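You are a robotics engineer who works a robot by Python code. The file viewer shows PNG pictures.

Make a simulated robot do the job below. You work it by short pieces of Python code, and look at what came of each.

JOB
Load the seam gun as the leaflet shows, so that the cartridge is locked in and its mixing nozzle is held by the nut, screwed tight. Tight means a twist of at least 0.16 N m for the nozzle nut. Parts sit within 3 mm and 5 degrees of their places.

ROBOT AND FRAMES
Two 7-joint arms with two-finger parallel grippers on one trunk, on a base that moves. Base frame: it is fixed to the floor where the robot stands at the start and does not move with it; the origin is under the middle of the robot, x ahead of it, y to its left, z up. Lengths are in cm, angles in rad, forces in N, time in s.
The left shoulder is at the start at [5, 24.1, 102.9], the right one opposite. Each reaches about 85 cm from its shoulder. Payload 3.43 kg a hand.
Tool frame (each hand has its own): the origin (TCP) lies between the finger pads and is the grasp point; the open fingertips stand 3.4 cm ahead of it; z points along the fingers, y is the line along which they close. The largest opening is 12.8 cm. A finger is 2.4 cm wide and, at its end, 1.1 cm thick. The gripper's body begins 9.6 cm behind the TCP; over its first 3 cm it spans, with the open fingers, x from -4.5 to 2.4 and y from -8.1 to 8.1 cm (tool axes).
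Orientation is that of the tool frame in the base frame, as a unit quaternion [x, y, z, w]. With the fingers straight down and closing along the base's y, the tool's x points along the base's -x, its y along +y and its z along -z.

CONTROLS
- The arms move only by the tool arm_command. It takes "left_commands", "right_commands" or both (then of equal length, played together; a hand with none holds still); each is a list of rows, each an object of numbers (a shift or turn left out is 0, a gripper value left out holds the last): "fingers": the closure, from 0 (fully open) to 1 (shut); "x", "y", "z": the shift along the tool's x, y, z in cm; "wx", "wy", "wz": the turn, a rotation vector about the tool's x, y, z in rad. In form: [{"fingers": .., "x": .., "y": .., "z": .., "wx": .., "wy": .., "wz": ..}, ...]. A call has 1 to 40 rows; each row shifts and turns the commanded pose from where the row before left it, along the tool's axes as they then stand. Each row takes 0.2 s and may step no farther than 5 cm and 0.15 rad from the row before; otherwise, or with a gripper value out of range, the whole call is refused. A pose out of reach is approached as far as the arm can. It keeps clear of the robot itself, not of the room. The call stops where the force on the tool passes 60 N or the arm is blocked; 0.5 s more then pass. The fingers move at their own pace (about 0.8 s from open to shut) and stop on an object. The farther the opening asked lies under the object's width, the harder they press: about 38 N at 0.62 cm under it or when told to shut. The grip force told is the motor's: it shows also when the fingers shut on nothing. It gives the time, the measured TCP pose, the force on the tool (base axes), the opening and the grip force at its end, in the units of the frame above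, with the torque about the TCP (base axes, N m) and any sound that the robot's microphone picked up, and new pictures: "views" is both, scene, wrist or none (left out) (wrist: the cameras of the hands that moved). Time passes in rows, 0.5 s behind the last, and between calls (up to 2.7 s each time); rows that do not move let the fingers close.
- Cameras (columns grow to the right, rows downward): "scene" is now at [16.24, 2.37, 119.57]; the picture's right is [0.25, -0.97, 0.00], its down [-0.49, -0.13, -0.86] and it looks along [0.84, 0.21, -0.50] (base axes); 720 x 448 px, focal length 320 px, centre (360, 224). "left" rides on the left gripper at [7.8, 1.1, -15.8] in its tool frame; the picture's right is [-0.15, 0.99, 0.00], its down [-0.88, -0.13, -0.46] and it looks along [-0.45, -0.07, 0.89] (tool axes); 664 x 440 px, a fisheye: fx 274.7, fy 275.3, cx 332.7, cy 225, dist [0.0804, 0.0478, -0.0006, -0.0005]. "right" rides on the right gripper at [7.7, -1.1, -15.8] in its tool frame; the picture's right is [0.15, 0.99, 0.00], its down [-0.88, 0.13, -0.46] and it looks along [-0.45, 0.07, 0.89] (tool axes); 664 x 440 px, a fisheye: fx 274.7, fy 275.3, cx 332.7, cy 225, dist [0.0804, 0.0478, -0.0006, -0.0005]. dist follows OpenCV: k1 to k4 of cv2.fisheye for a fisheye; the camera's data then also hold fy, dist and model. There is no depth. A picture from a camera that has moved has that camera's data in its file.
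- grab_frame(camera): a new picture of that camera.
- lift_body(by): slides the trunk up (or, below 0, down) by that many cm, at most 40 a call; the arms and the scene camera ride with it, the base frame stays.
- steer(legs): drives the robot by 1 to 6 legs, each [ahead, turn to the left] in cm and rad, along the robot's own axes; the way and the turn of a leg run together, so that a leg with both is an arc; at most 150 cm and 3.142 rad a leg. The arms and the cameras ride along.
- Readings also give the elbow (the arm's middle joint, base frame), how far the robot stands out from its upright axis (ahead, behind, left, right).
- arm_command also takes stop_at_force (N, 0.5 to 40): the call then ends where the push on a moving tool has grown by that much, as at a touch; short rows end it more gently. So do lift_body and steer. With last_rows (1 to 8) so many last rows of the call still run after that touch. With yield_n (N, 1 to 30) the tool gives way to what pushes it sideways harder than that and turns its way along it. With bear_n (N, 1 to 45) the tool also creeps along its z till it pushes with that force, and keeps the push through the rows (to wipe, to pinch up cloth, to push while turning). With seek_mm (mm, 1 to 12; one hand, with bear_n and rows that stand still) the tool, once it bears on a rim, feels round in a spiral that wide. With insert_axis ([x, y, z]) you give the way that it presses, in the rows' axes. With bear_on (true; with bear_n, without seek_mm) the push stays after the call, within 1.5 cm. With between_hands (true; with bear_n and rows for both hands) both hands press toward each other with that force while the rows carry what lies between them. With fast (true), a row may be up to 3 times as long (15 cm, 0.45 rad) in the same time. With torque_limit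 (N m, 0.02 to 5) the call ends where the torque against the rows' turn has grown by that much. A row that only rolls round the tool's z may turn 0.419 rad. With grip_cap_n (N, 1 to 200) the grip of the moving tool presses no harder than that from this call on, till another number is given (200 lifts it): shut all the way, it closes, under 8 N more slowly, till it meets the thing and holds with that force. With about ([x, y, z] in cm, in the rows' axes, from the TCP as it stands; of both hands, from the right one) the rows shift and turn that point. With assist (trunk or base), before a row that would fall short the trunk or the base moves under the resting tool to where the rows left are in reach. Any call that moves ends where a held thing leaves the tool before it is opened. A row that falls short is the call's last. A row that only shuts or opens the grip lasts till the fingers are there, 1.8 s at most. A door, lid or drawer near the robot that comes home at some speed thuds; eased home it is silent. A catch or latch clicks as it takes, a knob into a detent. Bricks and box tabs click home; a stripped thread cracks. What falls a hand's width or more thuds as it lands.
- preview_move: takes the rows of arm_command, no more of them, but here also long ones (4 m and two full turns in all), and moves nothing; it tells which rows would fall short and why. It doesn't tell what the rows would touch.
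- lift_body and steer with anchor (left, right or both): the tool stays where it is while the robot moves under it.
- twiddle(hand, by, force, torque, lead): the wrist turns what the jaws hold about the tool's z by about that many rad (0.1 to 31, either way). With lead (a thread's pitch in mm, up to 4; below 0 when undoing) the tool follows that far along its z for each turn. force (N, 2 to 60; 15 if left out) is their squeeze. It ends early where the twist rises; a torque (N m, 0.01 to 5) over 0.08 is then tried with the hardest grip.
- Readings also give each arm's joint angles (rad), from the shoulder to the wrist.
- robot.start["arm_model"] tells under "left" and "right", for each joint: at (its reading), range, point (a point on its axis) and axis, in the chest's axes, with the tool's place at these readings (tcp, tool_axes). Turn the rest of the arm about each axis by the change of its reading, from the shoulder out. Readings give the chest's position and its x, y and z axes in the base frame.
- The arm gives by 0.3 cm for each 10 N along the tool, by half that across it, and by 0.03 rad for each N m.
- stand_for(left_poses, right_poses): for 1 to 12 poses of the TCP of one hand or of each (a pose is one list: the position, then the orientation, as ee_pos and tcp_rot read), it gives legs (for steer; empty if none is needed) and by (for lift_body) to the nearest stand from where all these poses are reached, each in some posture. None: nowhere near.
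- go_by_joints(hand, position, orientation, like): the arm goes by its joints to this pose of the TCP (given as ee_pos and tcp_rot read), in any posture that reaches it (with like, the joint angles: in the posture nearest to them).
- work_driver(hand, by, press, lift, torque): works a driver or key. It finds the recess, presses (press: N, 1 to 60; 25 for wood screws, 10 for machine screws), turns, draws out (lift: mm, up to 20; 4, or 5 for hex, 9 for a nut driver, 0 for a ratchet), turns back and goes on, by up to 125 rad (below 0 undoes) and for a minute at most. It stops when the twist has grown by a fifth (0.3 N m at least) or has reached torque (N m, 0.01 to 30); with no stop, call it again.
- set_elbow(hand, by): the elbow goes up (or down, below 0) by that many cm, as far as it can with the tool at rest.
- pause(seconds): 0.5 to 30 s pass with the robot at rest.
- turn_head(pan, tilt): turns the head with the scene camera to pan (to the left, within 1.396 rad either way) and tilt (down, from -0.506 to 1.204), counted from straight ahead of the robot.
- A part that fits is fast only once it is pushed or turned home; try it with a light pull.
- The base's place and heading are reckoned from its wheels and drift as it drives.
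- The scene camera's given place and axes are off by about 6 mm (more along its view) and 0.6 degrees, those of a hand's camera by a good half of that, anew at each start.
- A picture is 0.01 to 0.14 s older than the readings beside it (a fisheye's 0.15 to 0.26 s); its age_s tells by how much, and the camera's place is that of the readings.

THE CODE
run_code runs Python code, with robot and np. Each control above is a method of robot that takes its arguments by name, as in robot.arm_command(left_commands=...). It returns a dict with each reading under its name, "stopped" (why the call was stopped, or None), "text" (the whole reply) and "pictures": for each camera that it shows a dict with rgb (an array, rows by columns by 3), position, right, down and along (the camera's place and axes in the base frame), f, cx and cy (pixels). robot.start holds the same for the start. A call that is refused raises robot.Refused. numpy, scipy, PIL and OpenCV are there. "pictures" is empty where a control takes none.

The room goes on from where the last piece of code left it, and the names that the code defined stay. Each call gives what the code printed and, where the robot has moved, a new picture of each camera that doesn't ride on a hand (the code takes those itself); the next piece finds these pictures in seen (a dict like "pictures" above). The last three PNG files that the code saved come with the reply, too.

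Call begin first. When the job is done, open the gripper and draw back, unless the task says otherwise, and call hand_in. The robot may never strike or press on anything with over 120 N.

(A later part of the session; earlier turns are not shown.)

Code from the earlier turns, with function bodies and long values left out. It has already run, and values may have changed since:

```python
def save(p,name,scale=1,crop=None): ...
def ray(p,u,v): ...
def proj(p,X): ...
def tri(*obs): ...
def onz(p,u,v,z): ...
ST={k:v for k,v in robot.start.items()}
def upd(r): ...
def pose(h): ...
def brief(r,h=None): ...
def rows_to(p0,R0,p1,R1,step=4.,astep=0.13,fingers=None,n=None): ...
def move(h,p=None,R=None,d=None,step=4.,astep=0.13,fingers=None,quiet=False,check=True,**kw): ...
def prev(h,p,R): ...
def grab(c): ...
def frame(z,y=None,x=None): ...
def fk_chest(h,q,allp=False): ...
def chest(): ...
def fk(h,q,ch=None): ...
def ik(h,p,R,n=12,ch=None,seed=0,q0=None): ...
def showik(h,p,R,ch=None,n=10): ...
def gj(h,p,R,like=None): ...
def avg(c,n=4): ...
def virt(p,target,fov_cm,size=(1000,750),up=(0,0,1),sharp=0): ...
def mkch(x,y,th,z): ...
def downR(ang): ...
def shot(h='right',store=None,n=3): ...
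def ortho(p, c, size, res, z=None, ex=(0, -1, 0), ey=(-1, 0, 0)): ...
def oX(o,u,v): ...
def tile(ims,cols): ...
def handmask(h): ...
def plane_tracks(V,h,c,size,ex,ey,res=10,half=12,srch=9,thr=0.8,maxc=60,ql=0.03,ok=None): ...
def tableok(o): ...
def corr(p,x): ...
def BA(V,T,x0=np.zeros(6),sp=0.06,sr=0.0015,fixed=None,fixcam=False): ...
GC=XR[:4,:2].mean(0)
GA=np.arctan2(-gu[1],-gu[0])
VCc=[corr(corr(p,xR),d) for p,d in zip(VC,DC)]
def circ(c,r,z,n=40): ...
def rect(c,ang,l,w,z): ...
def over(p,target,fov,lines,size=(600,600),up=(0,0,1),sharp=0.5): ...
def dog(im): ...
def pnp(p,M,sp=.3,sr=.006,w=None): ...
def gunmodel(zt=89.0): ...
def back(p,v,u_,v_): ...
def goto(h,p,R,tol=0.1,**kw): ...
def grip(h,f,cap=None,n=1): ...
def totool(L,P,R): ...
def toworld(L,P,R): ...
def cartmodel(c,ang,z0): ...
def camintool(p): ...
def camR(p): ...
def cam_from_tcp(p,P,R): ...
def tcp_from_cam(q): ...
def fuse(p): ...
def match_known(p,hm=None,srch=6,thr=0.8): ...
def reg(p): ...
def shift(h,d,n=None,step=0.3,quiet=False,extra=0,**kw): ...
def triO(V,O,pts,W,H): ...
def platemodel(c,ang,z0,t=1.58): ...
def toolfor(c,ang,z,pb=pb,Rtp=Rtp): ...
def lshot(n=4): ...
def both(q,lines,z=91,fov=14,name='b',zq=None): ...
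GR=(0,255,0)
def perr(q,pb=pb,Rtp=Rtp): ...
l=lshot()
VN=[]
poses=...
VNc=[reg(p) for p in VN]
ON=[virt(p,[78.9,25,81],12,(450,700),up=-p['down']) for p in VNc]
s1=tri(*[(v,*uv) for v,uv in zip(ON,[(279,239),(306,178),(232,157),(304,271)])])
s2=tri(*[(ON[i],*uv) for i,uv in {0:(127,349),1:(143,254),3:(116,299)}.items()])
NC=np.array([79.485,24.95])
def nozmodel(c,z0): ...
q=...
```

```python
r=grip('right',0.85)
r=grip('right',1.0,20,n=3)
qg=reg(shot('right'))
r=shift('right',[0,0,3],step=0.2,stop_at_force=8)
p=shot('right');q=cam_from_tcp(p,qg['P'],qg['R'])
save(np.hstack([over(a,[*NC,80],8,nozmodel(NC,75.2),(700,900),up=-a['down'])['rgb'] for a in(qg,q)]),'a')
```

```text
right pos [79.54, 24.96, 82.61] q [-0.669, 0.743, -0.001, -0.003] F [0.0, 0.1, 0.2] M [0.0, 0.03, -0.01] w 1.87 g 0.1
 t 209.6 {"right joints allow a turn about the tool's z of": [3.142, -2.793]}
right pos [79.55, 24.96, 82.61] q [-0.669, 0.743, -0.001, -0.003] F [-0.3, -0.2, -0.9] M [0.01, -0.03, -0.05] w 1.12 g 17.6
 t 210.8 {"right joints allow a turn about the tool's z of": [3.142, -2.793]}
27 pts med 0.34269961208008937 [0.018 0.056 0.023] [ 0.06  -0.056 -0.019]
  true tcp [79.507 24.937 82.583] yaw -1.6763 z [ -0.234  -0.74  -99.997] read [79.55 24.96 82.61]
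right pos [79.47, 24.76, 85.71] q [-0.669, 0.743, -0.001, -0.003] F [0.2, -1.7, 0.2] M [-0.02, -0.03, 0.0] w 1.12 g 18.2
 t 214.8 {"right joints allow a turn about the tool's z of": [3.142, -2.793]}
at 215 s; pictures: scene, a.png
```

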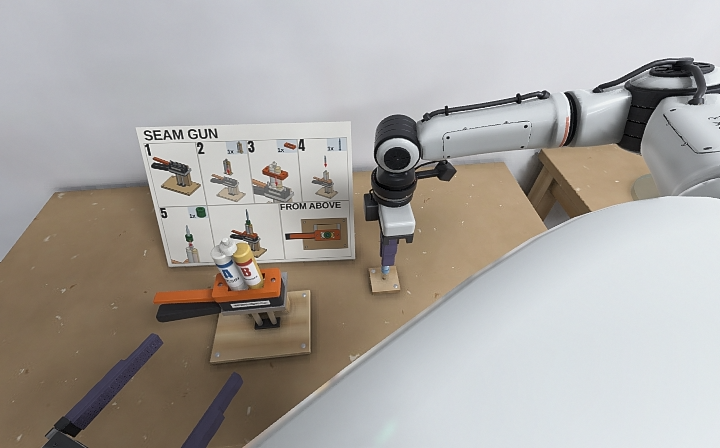

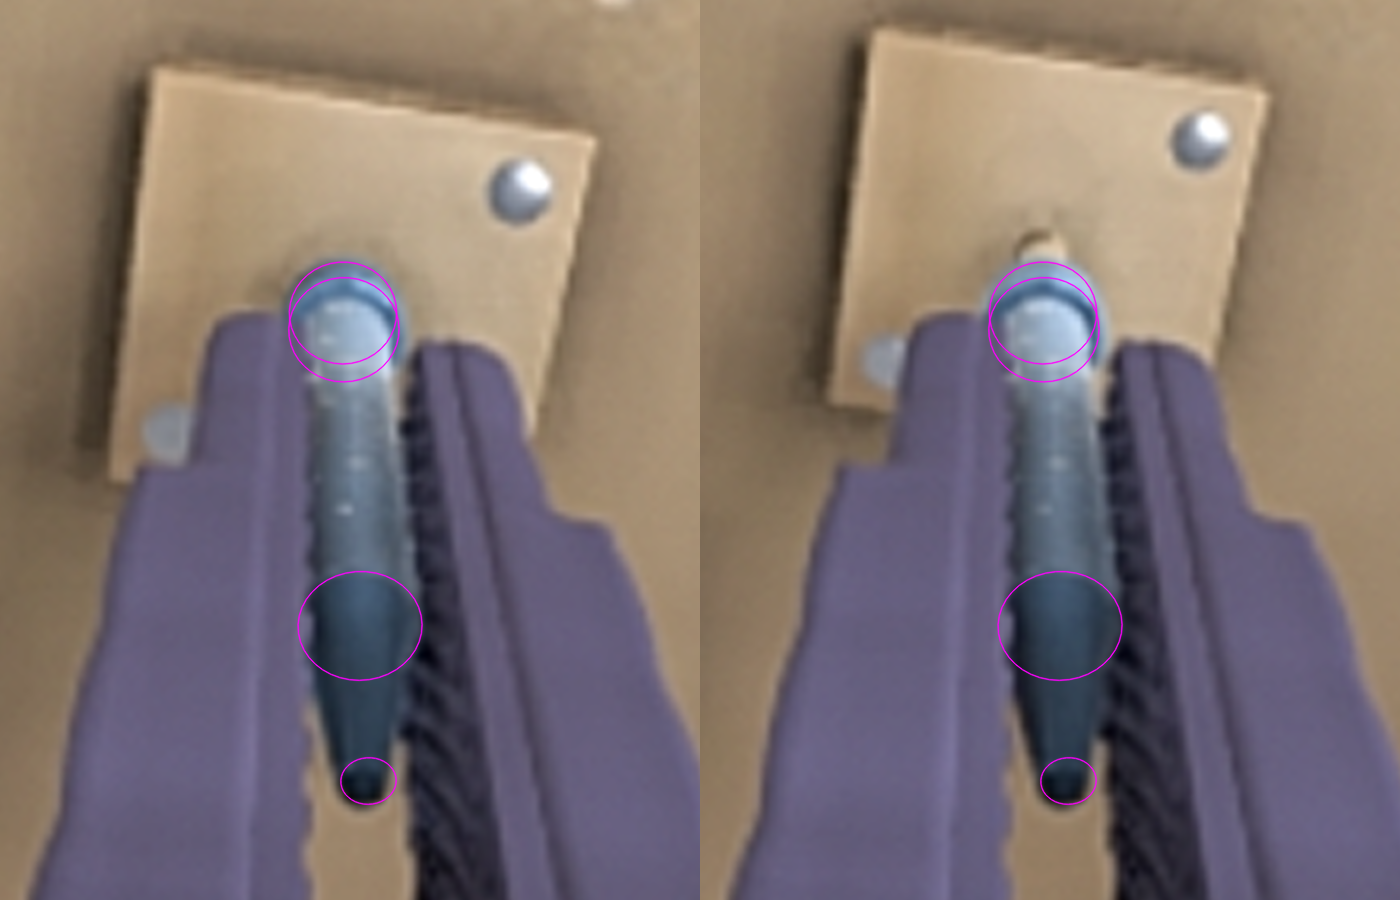

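```python
NT=totool(nozmodel(NC,75.2),qg['P'],qg['R'])
nb=qg['R'].inv().apply(np.r_[NC,75.2]-qg['P']);Rtn=qg['R'].inv()*downR(GA);print(nb,Rtn.as_rotvec())
Ro2=frame([0.80,-0.55,0.12],x=[0,0,1])
prev('left',[62,58,96],Ro2)
r=move('left',[62,58,96],Ro2,step=2)
P,R=toolfor(GC,GA,103.3,nb,Rtn)
r=move('right',[78,28,P[2]+0.5],R,quiet=True);print(r['right_ee_pos'],r['chest position'])
prev('right',P,R)
r=goto('right',P,R,step=3)
q=reg(shot('right'));c=perr(q,nb,Rtn)
l=both(q,[(L,GR) for L in cartmodel(GC,GA,89.0)[5:]]+toworld(NT,q['P'],q['R'])[:2],z=102,fov=10)
```

```text
[-0.066  0.012  7.383] [ 0.002 -0.008  0.002]
every row is in reach
left pos [61.96, 57.94, 96.14] q [0.634, -0.195, 0.714, 0.221] F [-0.6, 0.6, -0.4] M [-0.02, -0.02, 0.03] w 12.8 g 0.0
 t 216.6 {"left joints allow a turn about the tool's z of": [1.396, -6.283]}
[78.01, 27.92, 110.98] [30.59, 36.6, 121.2]
every row is in reach
right pos [74.15, 49.66, 110.52] q [-0.668, 0.744, 0.0, -0.007] F [0.0, -0.5, 0.0] M [0.06, 0.01, 0.01] w 1.12 g 17.5
 t 221.8 {"right joints allow a turn about the tool's z of": [3.316, -3.142]}
116 pts med 0.049217013241900524 [ 0.006 -0.017 -0.049] [-0.033 -0.093  0.019]
  true tcp [ 74.133  49.568 110.632] yaw -1.6765 z [ -0.326  -0.728 -99.997] read [ 74.14  49.65 110.57]
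  part base [ 74.104  49.581 103.248] err [-0.065 -0.038] yaw err -0.0002 tilt [-0.001  0.   ]
31 pts med 0.07629567308892149 [ 0.041  0.004 -0.033] [-0.016  0.145  0.047]
at 222 s; pictures: scene, b.png
```

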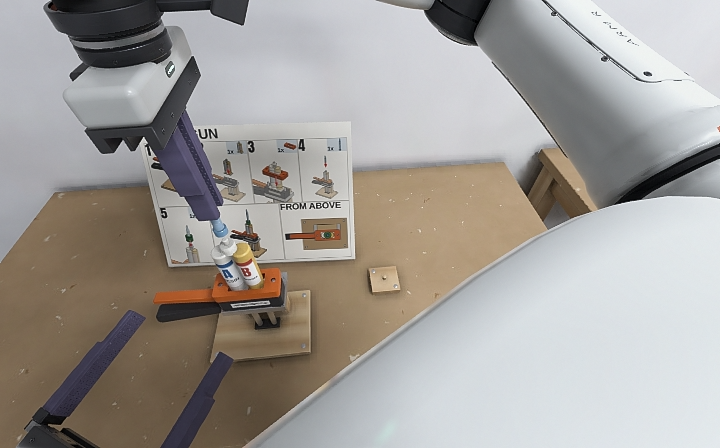

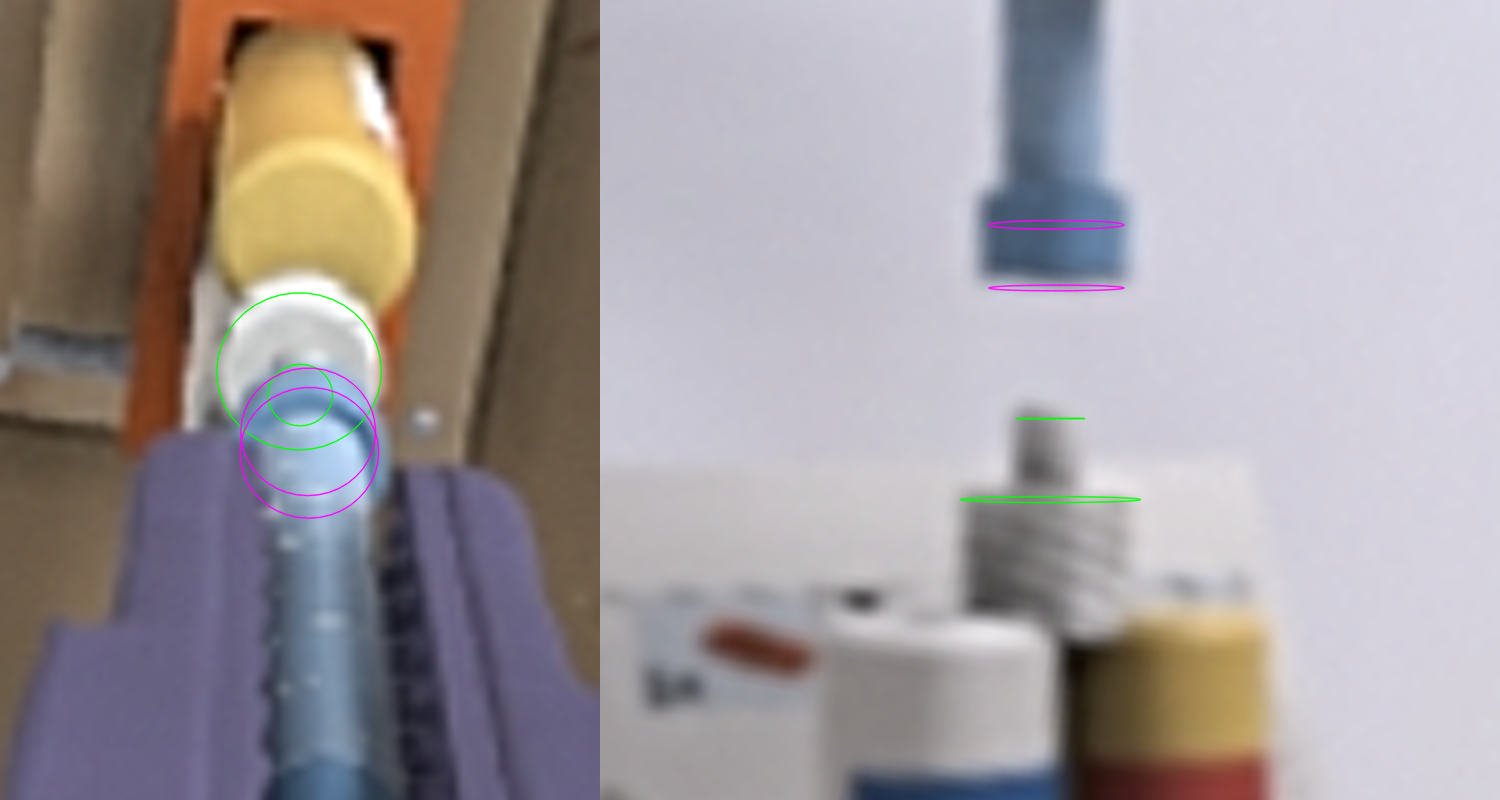

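```python
SC=GC+[-0.03,0.02]
r=shift('right',[*(SC-c[:2]),-1.0],step=0.25,stop_at_force=3)
q=reg(shot('right'));c=perr(q,nb,Rtn)
for i in range(2):
    d=SC-c[:2]
    if np.linalg.norm(d)<0.04: break
    r=shift('right',[d[0],d[1],0],n=1,extra=1);q=reg(shot('right'));c=perr(q,nb,Rtn)
l=both(q,[(L,GR) for L in cartmodel(GC,GA,89.0)[5:]]+toworld(NT,q['P'],q['R'])[:2],z=102,fov=8)
```

```text
right pos [74.17, 49.64, 109.66] q [-0.669, 0.743, -0.001, -0.005] F [0.1, 0.3, 0.5] M [0.0, -0.01, 0.02] w 1.12 g 18.1
 t 223.7 {"right joints allow a turn about the tool's z of": [2.793, -3.142]}
116 pts med 0.057505062333369494 [-0.001 -0.041 -0.024] [-0.01  -0.083 -0.015]
  true tcp [ 74.237  49.56  109.599] yaw -1.6766 z [ -0.319  -0.715 -99.997] read [ 74.17  49.63 109.68]
  part base [ 74.209  49.574 102.215] err [ 0.04  -0.045] yaw err -0.0003 tilt [-0.001  0.   ]
right pos [74.16, 49.62, 109.72] q [-0.669, 0.743, -0.001, -0.004] F [0.4, 0.6, 0.0] M [-0.01, 0.02, 0.01] w 1.12 g 17.8
 t 224.8 {"right joints allow a turn about the tool's z of": [2.793, -3.142]}
116 pts med 0.07129571728981432 [ 0.054 -0.07  -0.012] [-0.004 -0.102 -0.039]
  true tcp [ 74.127  49.552 109.648] yaw -1.6765 z [ -0.346  -0.621 -99.997] read [ 74.15  49.62 109.7 ]
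  part base [ 74.097  49.574 102.264] err [-0.072 -0.045] yaw err -0.0002 tilt [-0.001  0.001]
right pos [74.11, 49.74, 109.67] q [-0.669, 0.743, -0.001, -0.005] F [-0.4, -1.1, -0.2] M [-0.03, 0.01, 0.01] w 1.12 g 17.4
 t 225.8 {"right joints allow a turn about the tool's z of": [2.793, -3.142]}
115 pts med 0.0515383191859371 [ 0.05  -0.02  -0.062] [-0.057 -0.188 -0.035]
  true tcp [ 74.121  49.685 109.642] yaw -1.6767 z [ -0.289  -0.716 -99.997] read [ 74.11  49.74 109.66]
  part base [ 74.095  49.699 102.258] err [-0.074  0.08 ] yaw err -0.0003 tilt [-0.001  0.   ]
31 pts med 0.07815025770699435 [ 0.039  0.004 -0.03 ] [-0.016  0.145  0.049]
at 226 s; pictures: scene, b.png
```

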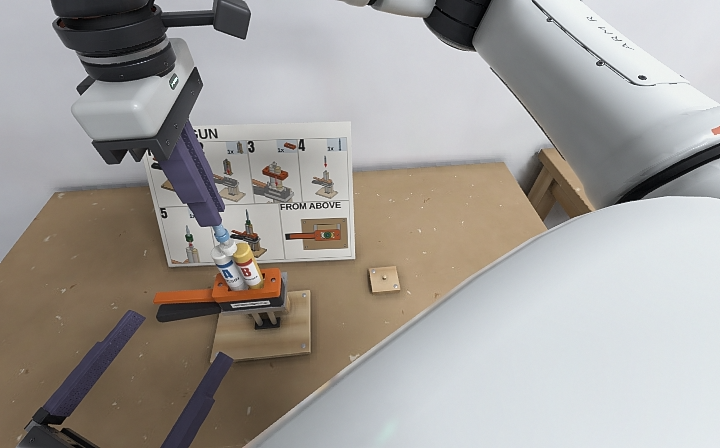

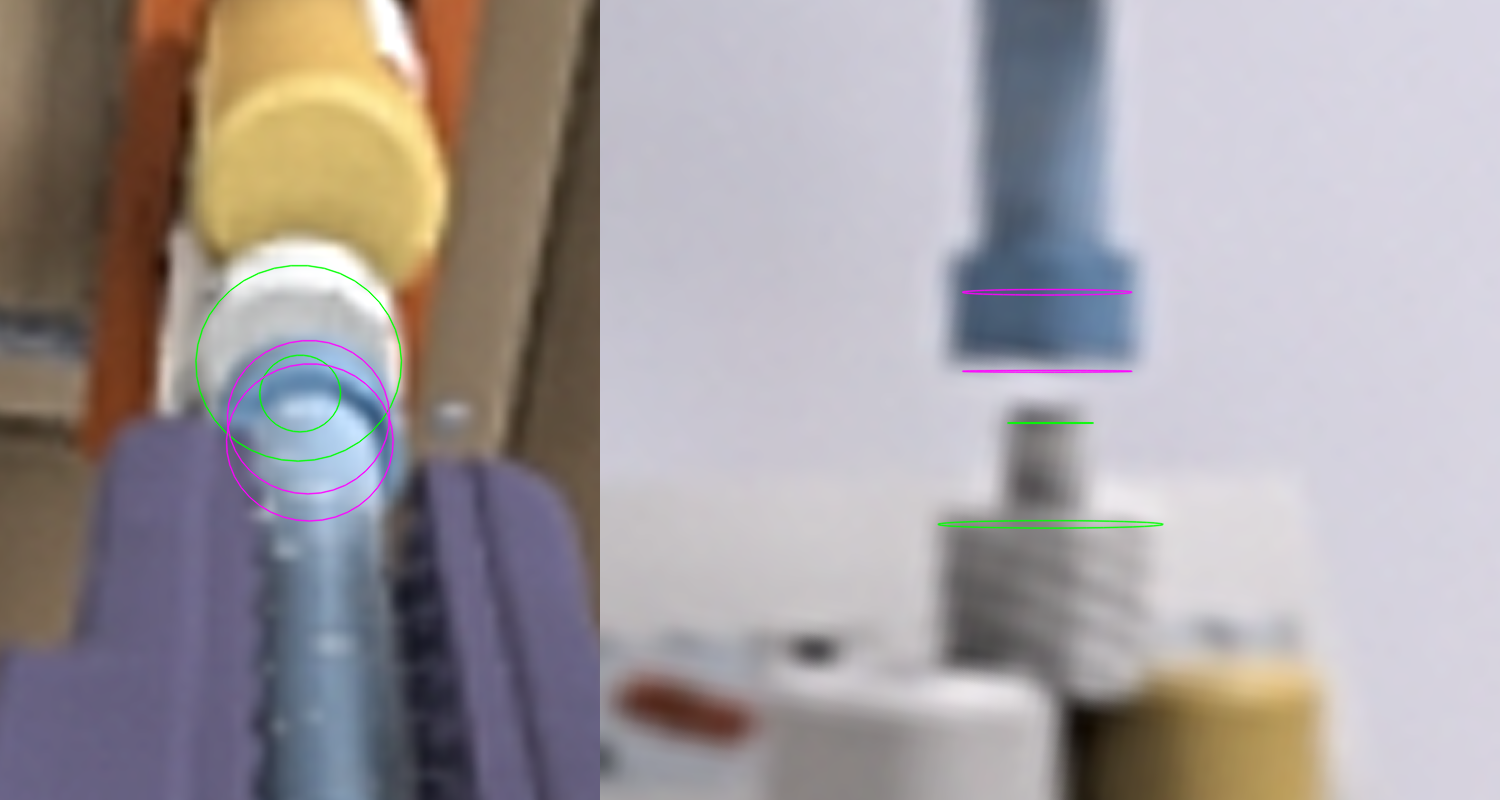

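```python
r=shift('right',[0.03,-0.03,-1.8],step=0.08,stop_at_force=4)
q=reg(shot('right'));c=perr(q,nb,Rtn);print(ST['right_wrist_force'],ST['right_moment'])
l=both(q,toworld(NT,q['P'],q['R'])[:1],z=102,fov=8)
```

```text
right pos [74.13, 49.64, 108.9] q [-0.669, 0.743, -0.001, -0.005] F [-0.2, -0.3, -0.9] M [-0.05, 0.0, -0.01] w 1.12 g 18.0
 t 229.6 {'stopped': "stopped in row 14 (right hand): the force on the tool changed by as much as was asked; the commanded pose now lies on the row's line, as far along as the tool got", "right joints allow a turn about the tool's z of": [2.793, -3.142], 'stopped in row 14 (right hand)': "the force on the tool changed by as much as was asked; the commanded pose now lies on the row's line, as far along as the tool got"}
115 pts med 0.059016782101444676 [ 0.015 -0.02  -0.061] [-0.044 -0.162  0.015]
  true tcp [ 74.161  49.629 108.887] yaw -1.6764 z [ -0.245  -0.7   -99.997] read [ 74.13  49.64 108.9 ]
  part base [ 74.138  49.645 101.503] err [-0.03   0.026] yaw err -0.0001 tilt [-0.  0.]
[-0.1, 0.6, -1.0] [0.01, 0.01, 0.03]
31 pts med 0.09828504208837785 [ 0.04   0.004 -0.035] [-0.015  0.151  0.043]
at 230 s; pictures: scene, b.png
```

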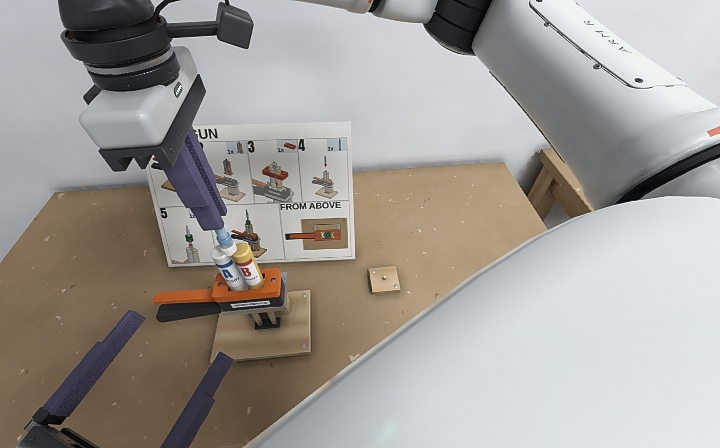

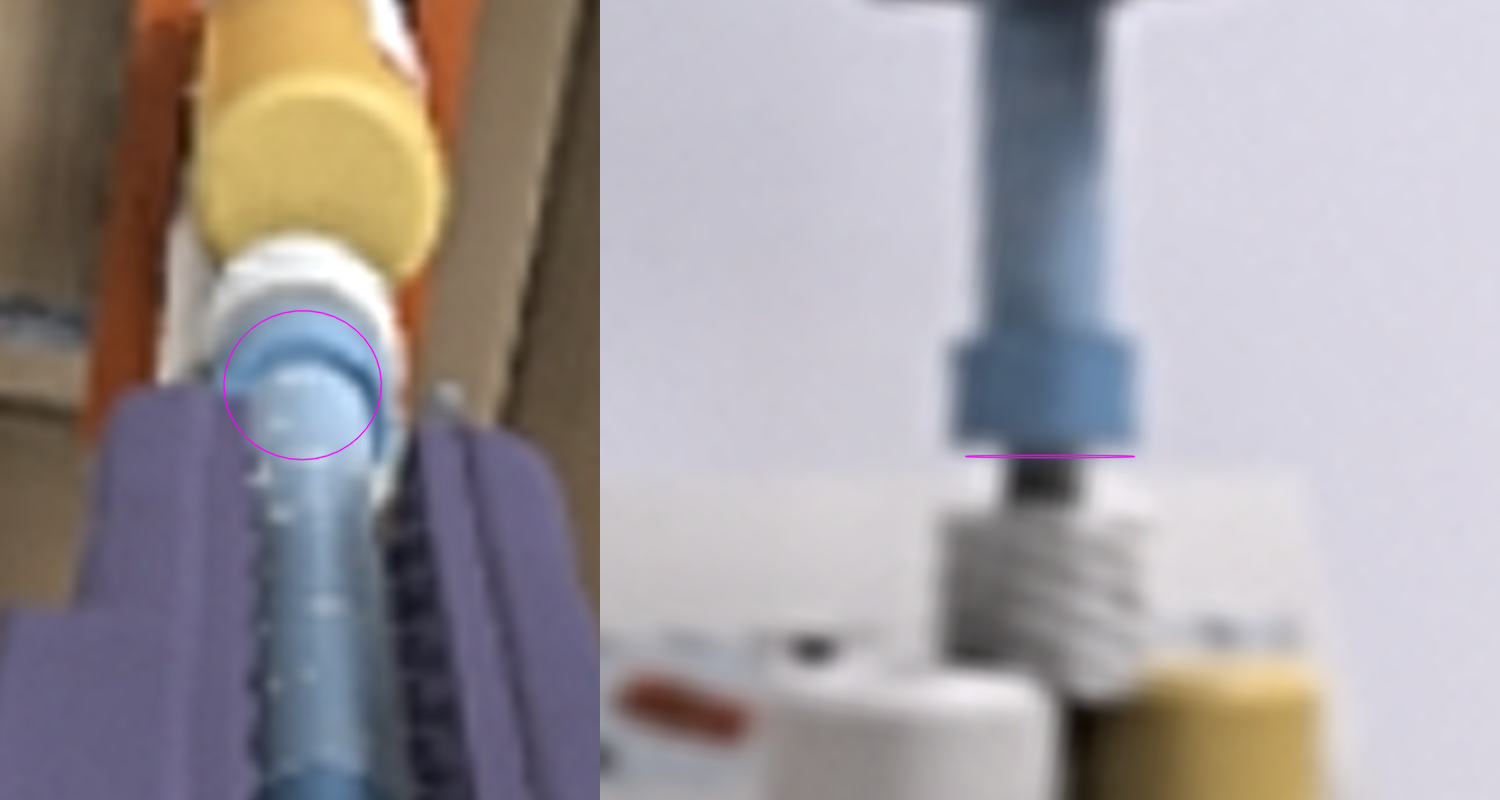

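```python
r=upd(robot.arm_command(right_commands=[dict(x=0.)]*12,bear_n=8));brief(r,'right')
q=reg(shot('right'));c=perr(q,nb,Rtn);print(ST['right_wrist_force'],ST['right_moment'])
l=both(q,toworld(NT,q['P'],q['R'])[:1]+toworld(NT,q['P'],q['R'])[3:],z=102,fov=8,zq=105)
```

```text
right pos [74.16, 49.75, 108.35] q [-0.668, 0.744, -0.002, -0.002] F [0.0, 0.1, 5.5] M [-0.07, 0.04, -0.03] w 1.12 g 17.8
 t 232.9 {"right joints allow a turn about the tool's z of": [2.793, -3.142], 'heard': 'snap'}
116 pts med 0.04840855373568331 [-0.01  -0.    -0.098] [-0.039 -0.044 -0.038]
  true tcp [ 74.149  49.636 108.383] yaw -1.6768 z [ -0.01   -0.599 -99.998] read [ 74.16  49.75 108.33]
  part base [ 74.144  49.659 100.999] err [-0.025  0.04 ] yaw err -0.0004 tilt [0.002 0.001]
[0.4, -0.3, 4.7] [-0.05, 0.0, 0.0]
31 pts med 0.08423232568664218 [ 0.04   0.003 -0.03 ] [-0.012  0.141  0.038]
at 233 s; pictures: scene, b.png
```

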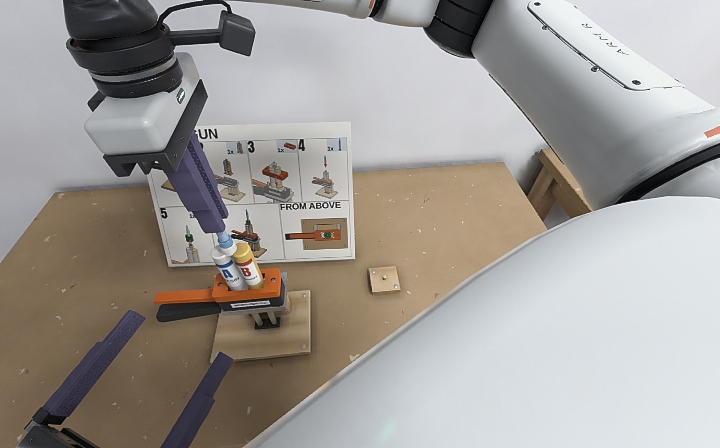

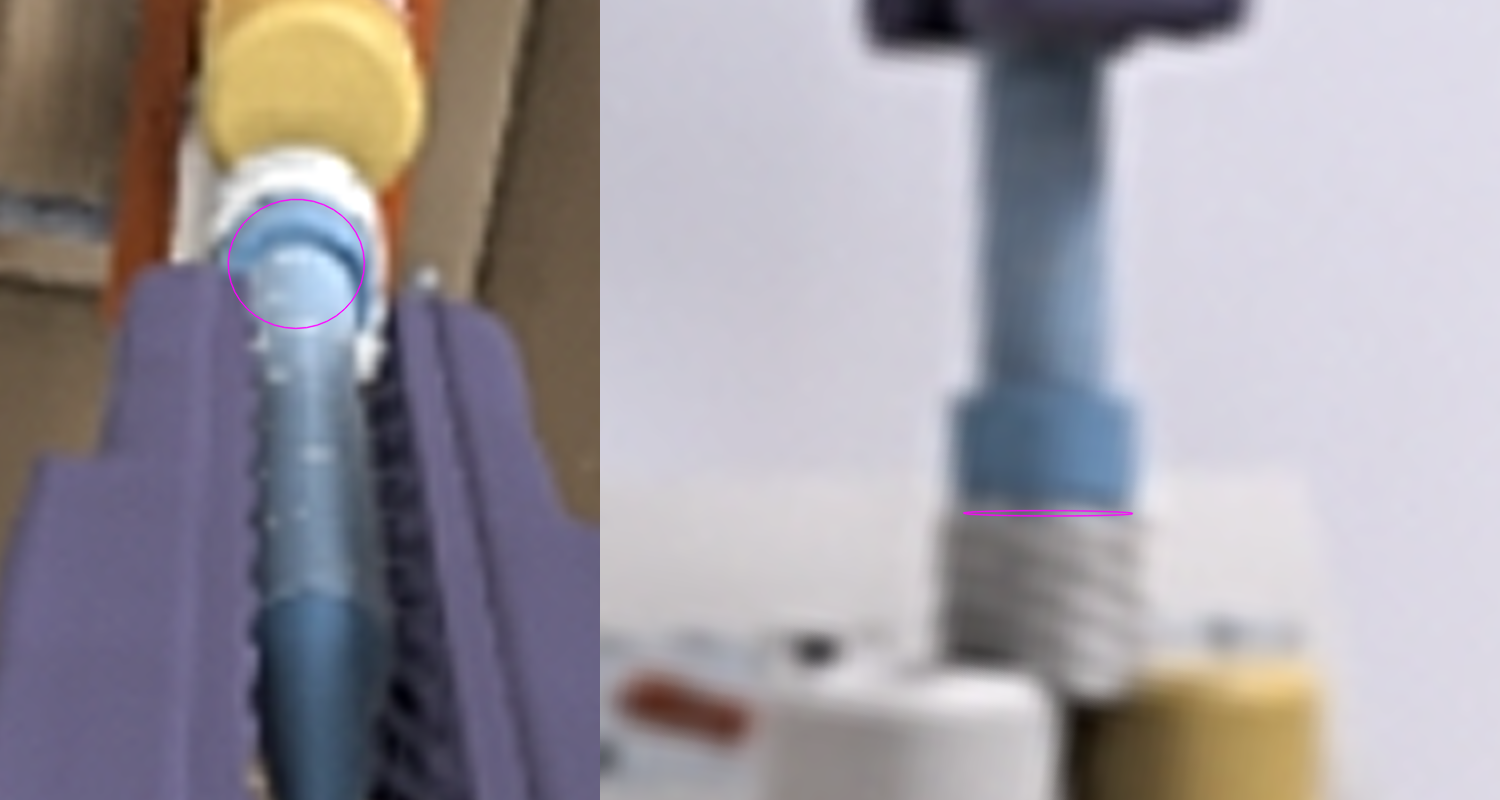

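```python
r=upd(robot.arm_command(right_commands=[dict(x=0.)]*8,bear_n=10));brief(r,'right')
r=grip('right',0.55)
r=shift('right',[0,0,2],step=1,quiet=True)
r=move('right',d=[-1.2,-12,0],step=2)
q=reg(shot('right'))
l=both(q,[(L,GR) for L in nozmodel(SC,101.0)],z=105,fov=20)
ch=(np.array([30.6,36.7,123.0]),chest()[1])
for z in(115,117,118,119):
    print(z);showik('right',[*GC,z],downR(GA),ch=ch,n=8)
```

```text
right pos [74.14, 49.7, 108.42] q [-0.668, 0.744, -0.002, -0.002] F [-0.6, -0.5, 9.2] M [-0.06, 0.02, 0.02] w 1.12 g 17.8
 t 235.3 {"right joints allow a turn about the tool's z of": [2.793, -3.142]}
right pos [74.14, 49.69, 108.45] q [-0.668, 0.744, -0.003, -0.002] F [-0.4, -0.6, -0.3] M [-0.04, 0.0, 0.01] w 5.74 g 0.1
 t 236.8 {"right joints allow a turn about the tool's z of": [2.793, -3.142]}
right pos [73.1, 37.6, 109.89] q [-0.668, 0.744, -0.002, -0.001] F [0.1, 0.2, 0.4] M [-0.02, -0.04, 0.0] w 5.74 g 0.0
 t 239.3 {"right joints allow a turn about the tool's z of": [2.793, -3.142]}
122 pts med 0.051090712525876825 [-0.019 -0.008  0.038] [-0.01  -0.019  0.008]
  true tcp [ 73.134  37.65  109.87 ] yaw -1.6773 z [  0.108  -0.709 -99.997] read [ 73.08  37.61 109.87]
30 pts med 0.0814088754936364 [ 0.041  0.006 -0.032] [-0.022  0.148  0.06 ]
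115
   right margin 0.39 [ 2.04  0.37 -1.71  1.55  2.01 -1.62  0.14] elbow [ 73.  20. 136.]
   right margin 0.02 [ 1.98  0.38 -1.62  1.55 -1.19  1.68 -2.98] elbow [ 74.  20. 135.]
117
   right margin 0.36 [ 2.08  0.36 -1.7   1.52  2.04 -1.65  0.12] elbow [ 73.  20. 137.]
   right margin 0.01 [ 2.01  0.36 -1.61  1.52 -1.16  1.71 -2.99] elbow [ 74.  20. 136.]
118
   right margin 0.34 [ 2.1   0.35 -1.7   1.5   2.06 -1.67  0.11] elbow [ 72.  20. 138.]
   right margin 0.00 [ 2.03  0.36 -1.61  1.5  -1.15  1.73 -3.  ] elbow [ 73.  20. 136.]
119
   right margin 0.33 [ 2.12  0.35 -1.7   1.48  2.08 -1.68  0.1 ] elbow [ 72.  20. 138.]
   right margin 0.00 [ 2.03  0.35 -1.57  1.48 -1.15  1.76 -3.  ] elbow [ 73.  20. 136.]
at 240 s; pictures: scene, b.png
```

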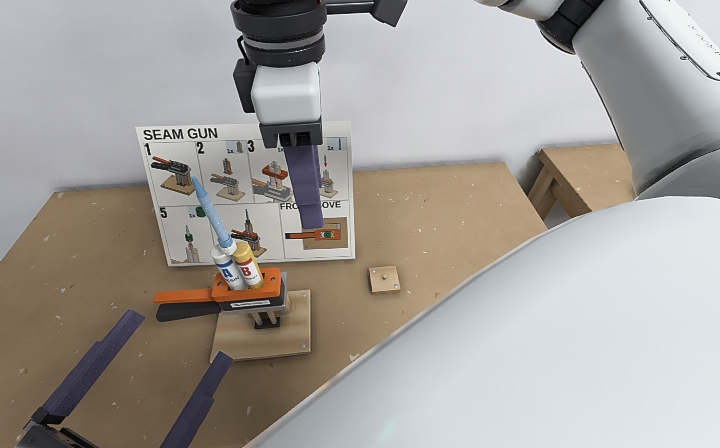

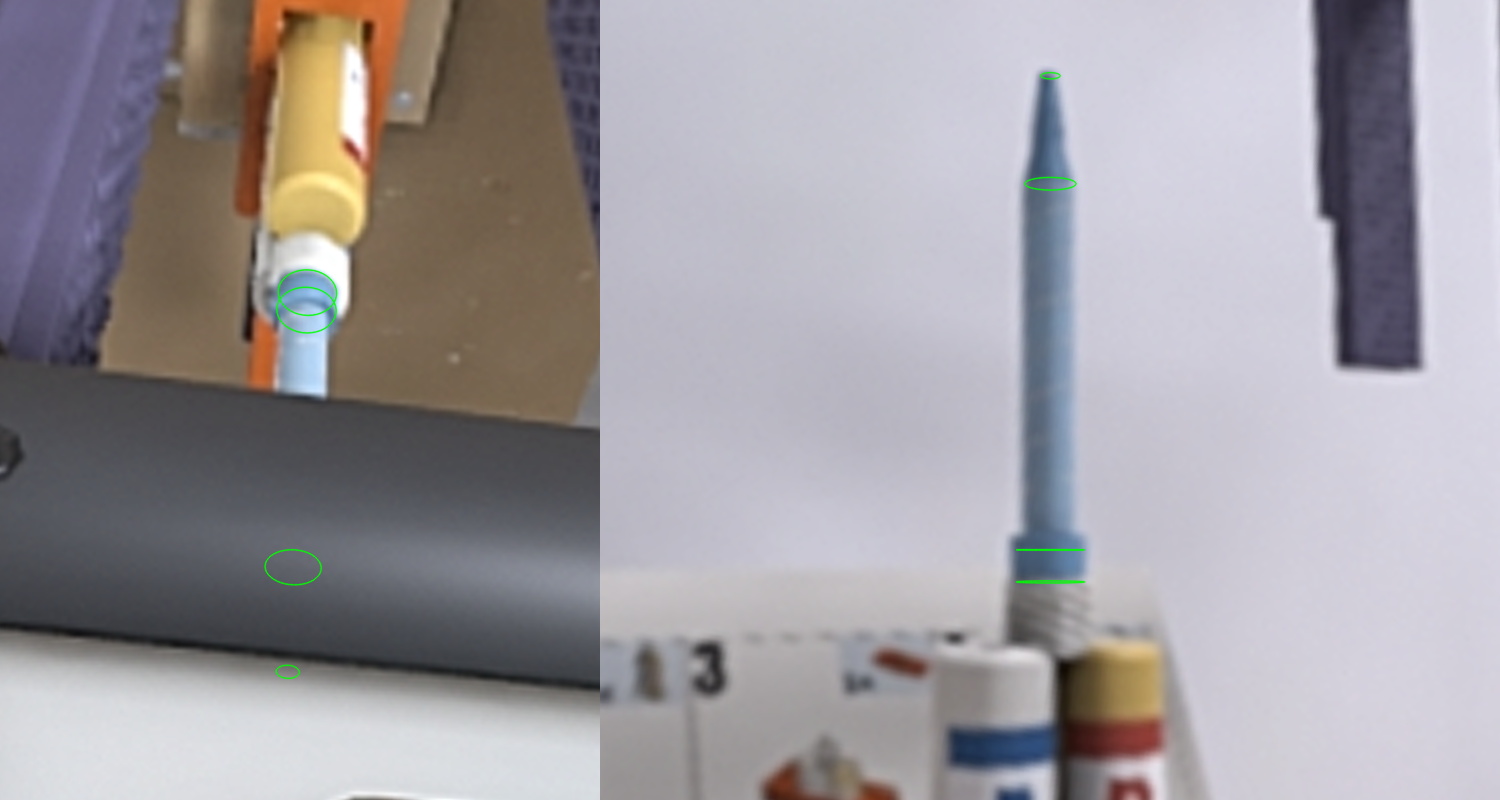

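```python
r=move('right',[74,15,102],downR(GA),quiet=True)
r=move('right',[70,-8,86],downR(GA),fingers=0.5)
qn=reg(shot('right'))
VV=[VCc[0],VCc[1],VCc[2],VCc[4],qn]
OU=[ortho(p,[70,-8,76.7],(8,8),55) for p in VV]
save(tile(list(OU),3),'a')
```

```text
right pos [70.03, -8.14, 85.92] q [-0.669, 0.744, -0.001, -0.002] F [-0.6, -0.5, 0.6] M [-0.03, 0.02, -0.01] w 6.44 g 0.1
 t 243.6 {"right joints allow a turn about the tool's z of": [4.189, -1.745]}
11 pts med 0.09338946690955652 [ 0.006 -0.018 -0.032] [0.015 0.013 0.011]
  true tcp [70.031 -8.174 85.977] yaw -1.6754 z [ -0.158  -0.591 -99.998] read [70.02 -8.15 85.91]
at 244 s; pictures: scene, a.png
```

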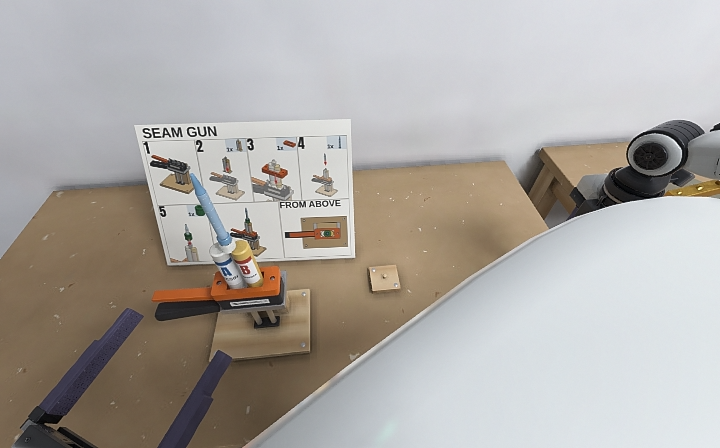

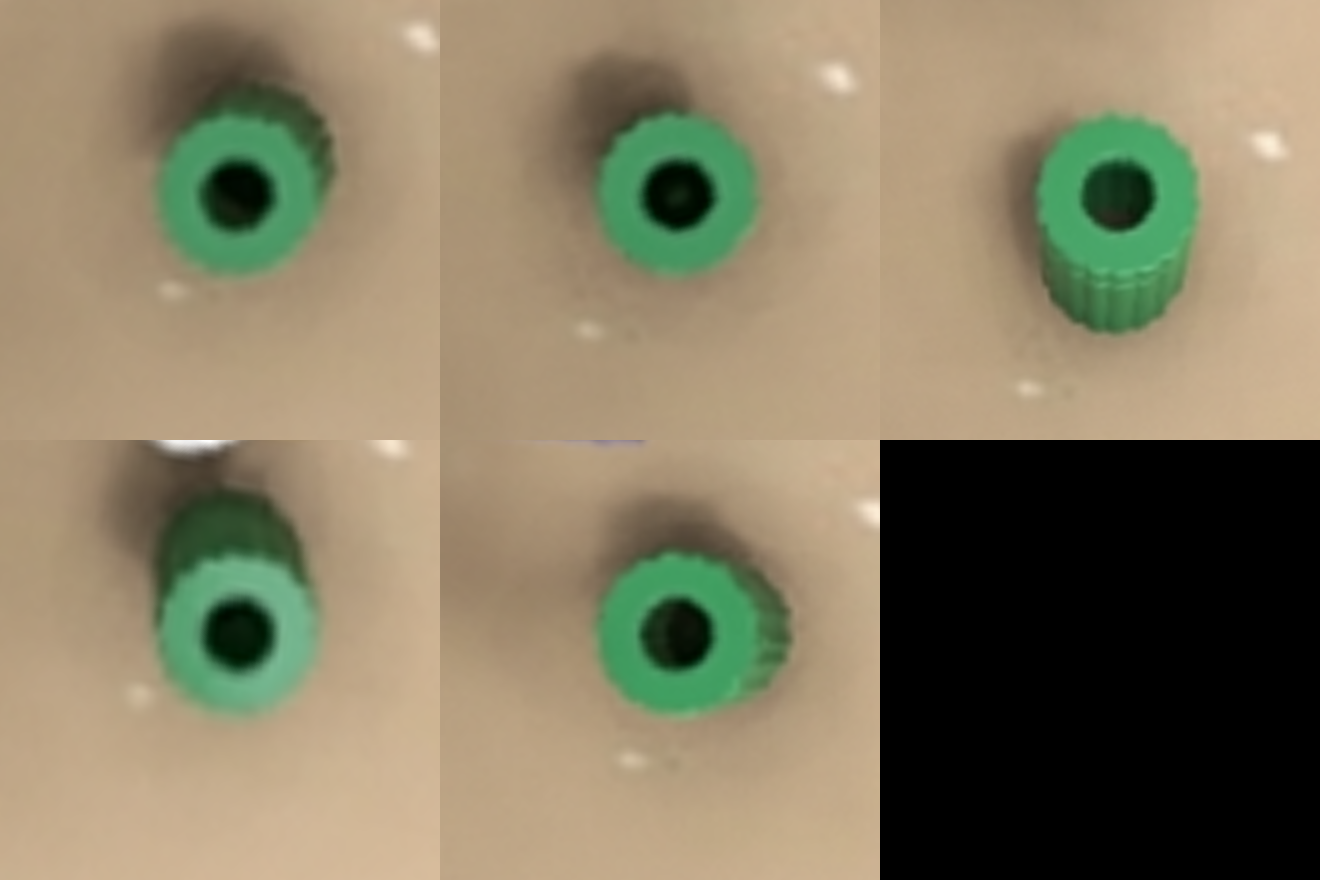

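```python
UC,e=triO(VV,OU,{0:(238,195),1:(678,195),2:(1119,195),3:(239,634),4:(677,634)},440,440);print(UC,e)
def nutmodel(c,z0): return [circ(c,1.47,z0),circ(c,1.47,z0+2.7),circ(c,.66,z0+2.7)]
r=shift('right',np.r_[UC[:2],78.6]-qn['P'],step=0.6,stop_at_force=3)
for i in range(3):
    q=reg(shot('right'));d=np.r_[UC[:2],78.3]-q['P']
    if np.linalg.norm(d[:2])<0.06 and abs(d[2])<.12: break
    r=shift('right',d,n=1,extra=1,quiet=True)
r=grip('right',0.72)
r=grip('right',1.0,25,n=3)
qg=reg(shot('right'))
r=shift('right',[0,0,4],step=1)
p=shot('right');q=cam_from_tcp(p,qg['P'],qg['R'])
save(np.hstack([over(a,UC,8,nutmodel(UC,74.0),(700,700),up=-a['down'])['rgb'] for a in(qg,q)]),'a')
```

```text
[70.462 -8.332 76.704] [0.01, 0.01, 0.02, 0.02, 0.02]
right pos [70.54, -8.32, 78.8] q [-0.669, 0.744, -0.002, -0.003] F [-0.4, 0.2, -0.2] M [0.03, -0.02, 0.01] w 6.44 g 0.2
 t 247.5 {"right joints allow a turn about the tool's z of": [4.189, -1.92]}
11 pts med 0.1669647148540463 [-0.038  0.005  0.015] [-0.015 -0.009  0.01 ]
  true tcp [70.539 -8.264 78.724] yaw -1.6763 z [ -0.202  -0.554 -99.998] read [70.52 -8.31 78.8 ]
10 pts med 0.11135651170481253 [-0.081  0.002  0.038] [ 0.002 -0.014 -0.014]
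  true tcp [70.397 -8.315 78.301] yaw -1.6758 z [ -0.169  -0.555 -99.998] read [70.27 -8.32 78.35]
11 pts med 0.11363791996046757 [ 0.017 -0.044  0.088] [ 0.013  0.03  -0.018]
  true tcp [70.569 -8.351 78.252] yaw -1.6759 z [ -0.214  -0.55  -99.998] read [70.5  -8.32 78.4 ]
right pos [70.47, -8.21, 78.27] q [-0.666, 0.746, -0.001, -0.003] F [0.9, 0.5, -0.3] M [0.01, -0.02, -0.01] w 3.64 g 0.1
 t 252.2 {"right joints allow a turn about the tool's z of": [4.189, -1.745]}
right pos [70.47, -8.21, 78.26] q [-0.666, 0.746, -0.001, -0.003] F [-1.6, -0.7, -0.7] M [0.03, 0.03, 0.0] w 2.86 g 23.2
 t 253.4 {"right joints allow a turn about the tool's z of": [4.189, -1.745]}
10 pts med 0.10937898094746855 [ 0.053 -0.082 -0.018] [0.014 0.002 0.052]
  true tcp [70.461 -8.344 78.244] yaw -1.6846 z [ -0.25   -0.548 -99.998] read [70.47 -8.21 78.26]
right pos [70.37, -8.34, 82.45] q [-0.666, 0.746, -0.001, -0.003] F [-0.7, 0.2, 0.5] M [0.02, 0.03, 0.05] w 2.86 g 22.6
 t 255.3 {"right joints allow a turn about the tool's z of": [4.189, -1.745]}
at 256 s; pictures: scene, a.png
```

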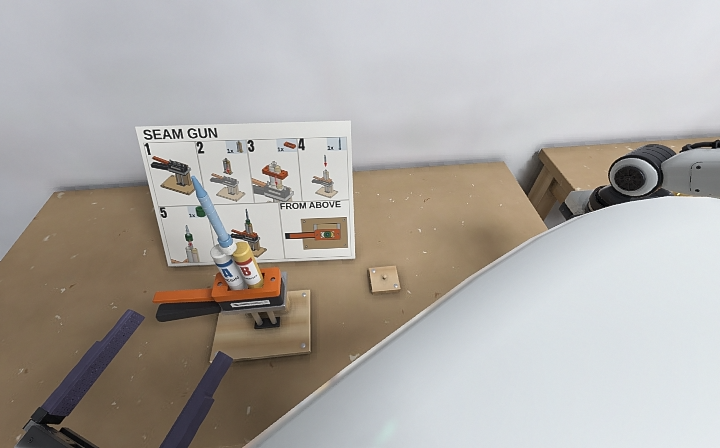

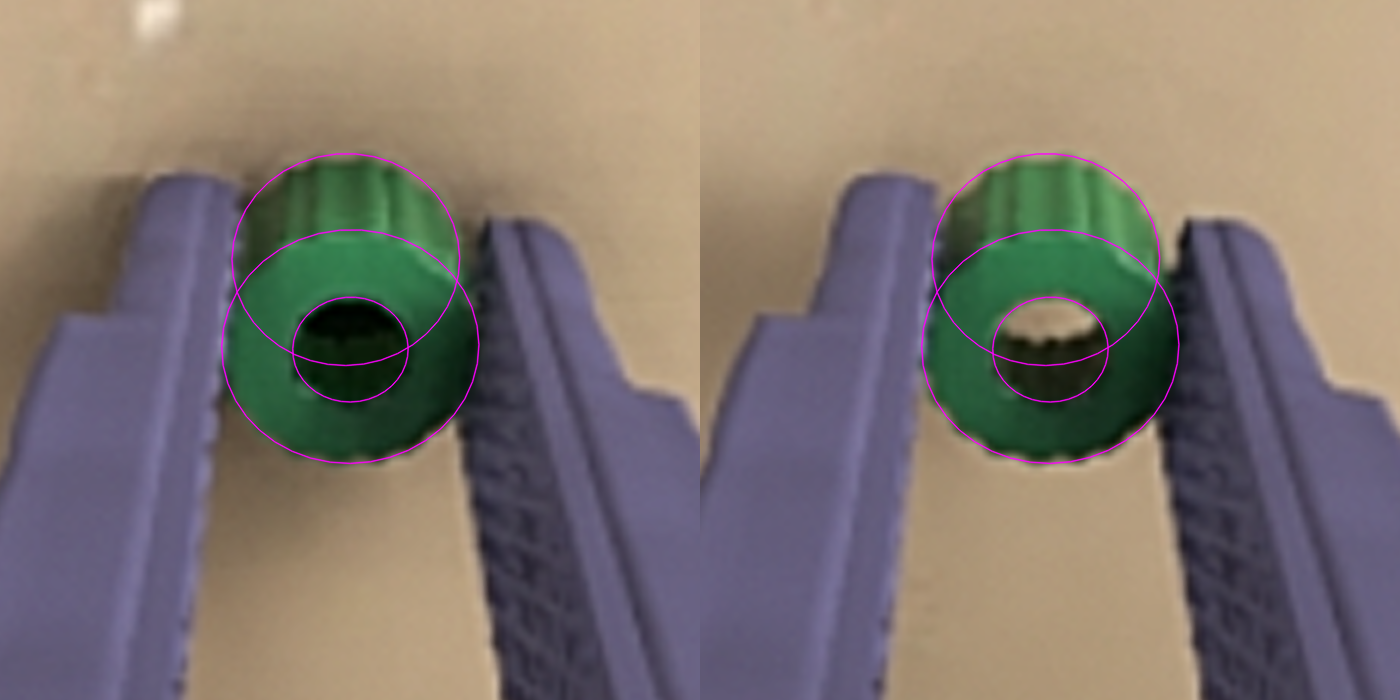

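```python
UT=totool(nutmodel(UC,74.0),qg['P'],qg['R'])
ub=qg['R'].inv().apply(np.r_[UC[:2],74.0]-qg['P']);Rtu=qg['R'].inv()*downR(-1.6846);print(ub,Rtu.as_rotvec())
r=move('right',[74,10,100],downR(GA),quiet=True)
print(ST['trunk travel left (down, up)'])
r=upd(robot.lift_body(by=max(0.5,ST['trunk travel left (down, up)'][1]-0.3),anchor='left'));print(r['chest position'],r['stopped'])
P,R=toolfor(SC,GA,114.0,ub,Rtu)
prev('right',[76,36,P[2]],R)
r=move('right',[76,36,P[2]],R);print(r['right_joint angles'],r['chest position'])
prev('right',P,R)
```

```text
[-0.037 -0.008  4.243] [ 0.002 -0.006  0.   ]
[-38.0, 2.1]
[30.64, 36.66, 122.5] None
every row is in reach
right pos [75.74, 36.1, 118.36] q [-0.668, 0.744, -0.001, -0.003] F [-0.1, -0.8, -0.1] M [0.04, -0.02, 0.01] w 2.86 g 22.7
 t 260.6 {"right joints allow a turn about the tool's z of": [3.316, -3.142]}
[2.04, 0.77, -1.541, 1.805, 1.993, -1.838, 0.068] [30.63, 36.62, 122.8]
every row is in reach
at 261 s; pictures: scene
```

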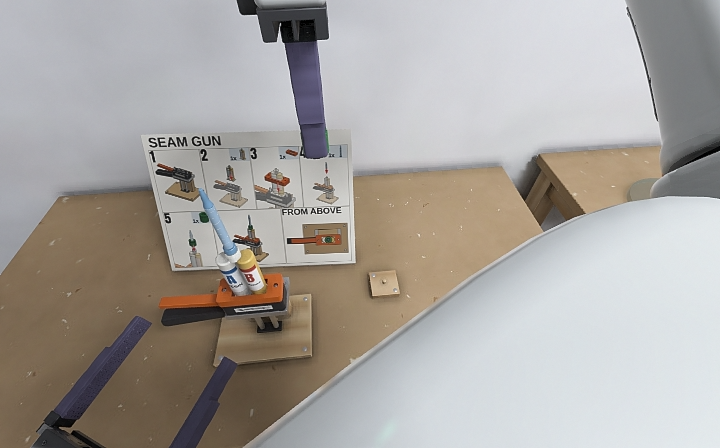

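```python
r=move('right',P,R,step=0.6,stop_at_force=3)
q=reg(shot('right'));c=perr(q,ub,Rtu)
l=both(q,[(L,GR) for L in nozmodel(SC,101.05)]+toworld(UT,q['P'],q['R']),z=112,fov=12)
```

```text
right pos [74.49, 49.56, 118.22] q [-0.668, 0.744, -0.001, -0.003] F [-0.4, 0.3, 0.3] M [0.02, 0.0, 0.02] w 2.86 g 22.6
 t 266.5 {"right joints allow a turn about the tool's z of": [3.316, -3.142]}
116 pts med 0.0627618241629051 [ 0.072  0.012 -0.021] [-0.007 -0.012  0.013]
  true tcp [ 74.42   49.569 118.203] yaw -1.6764 z [ -0.158  -0.424 -99.999] read [ 74.48  49.54 118.21]
  part base [ 74.425  49.587 113.959] err [ 0.257 -0.032] yaw err 0.0024 tilt [0.001 0.001]
30 pts med 0.08696175761625113 [ 0.04   0.005 -0.032] [-0.019  0.145  0.053]
at 267 s; pictures: scene, b.png
```

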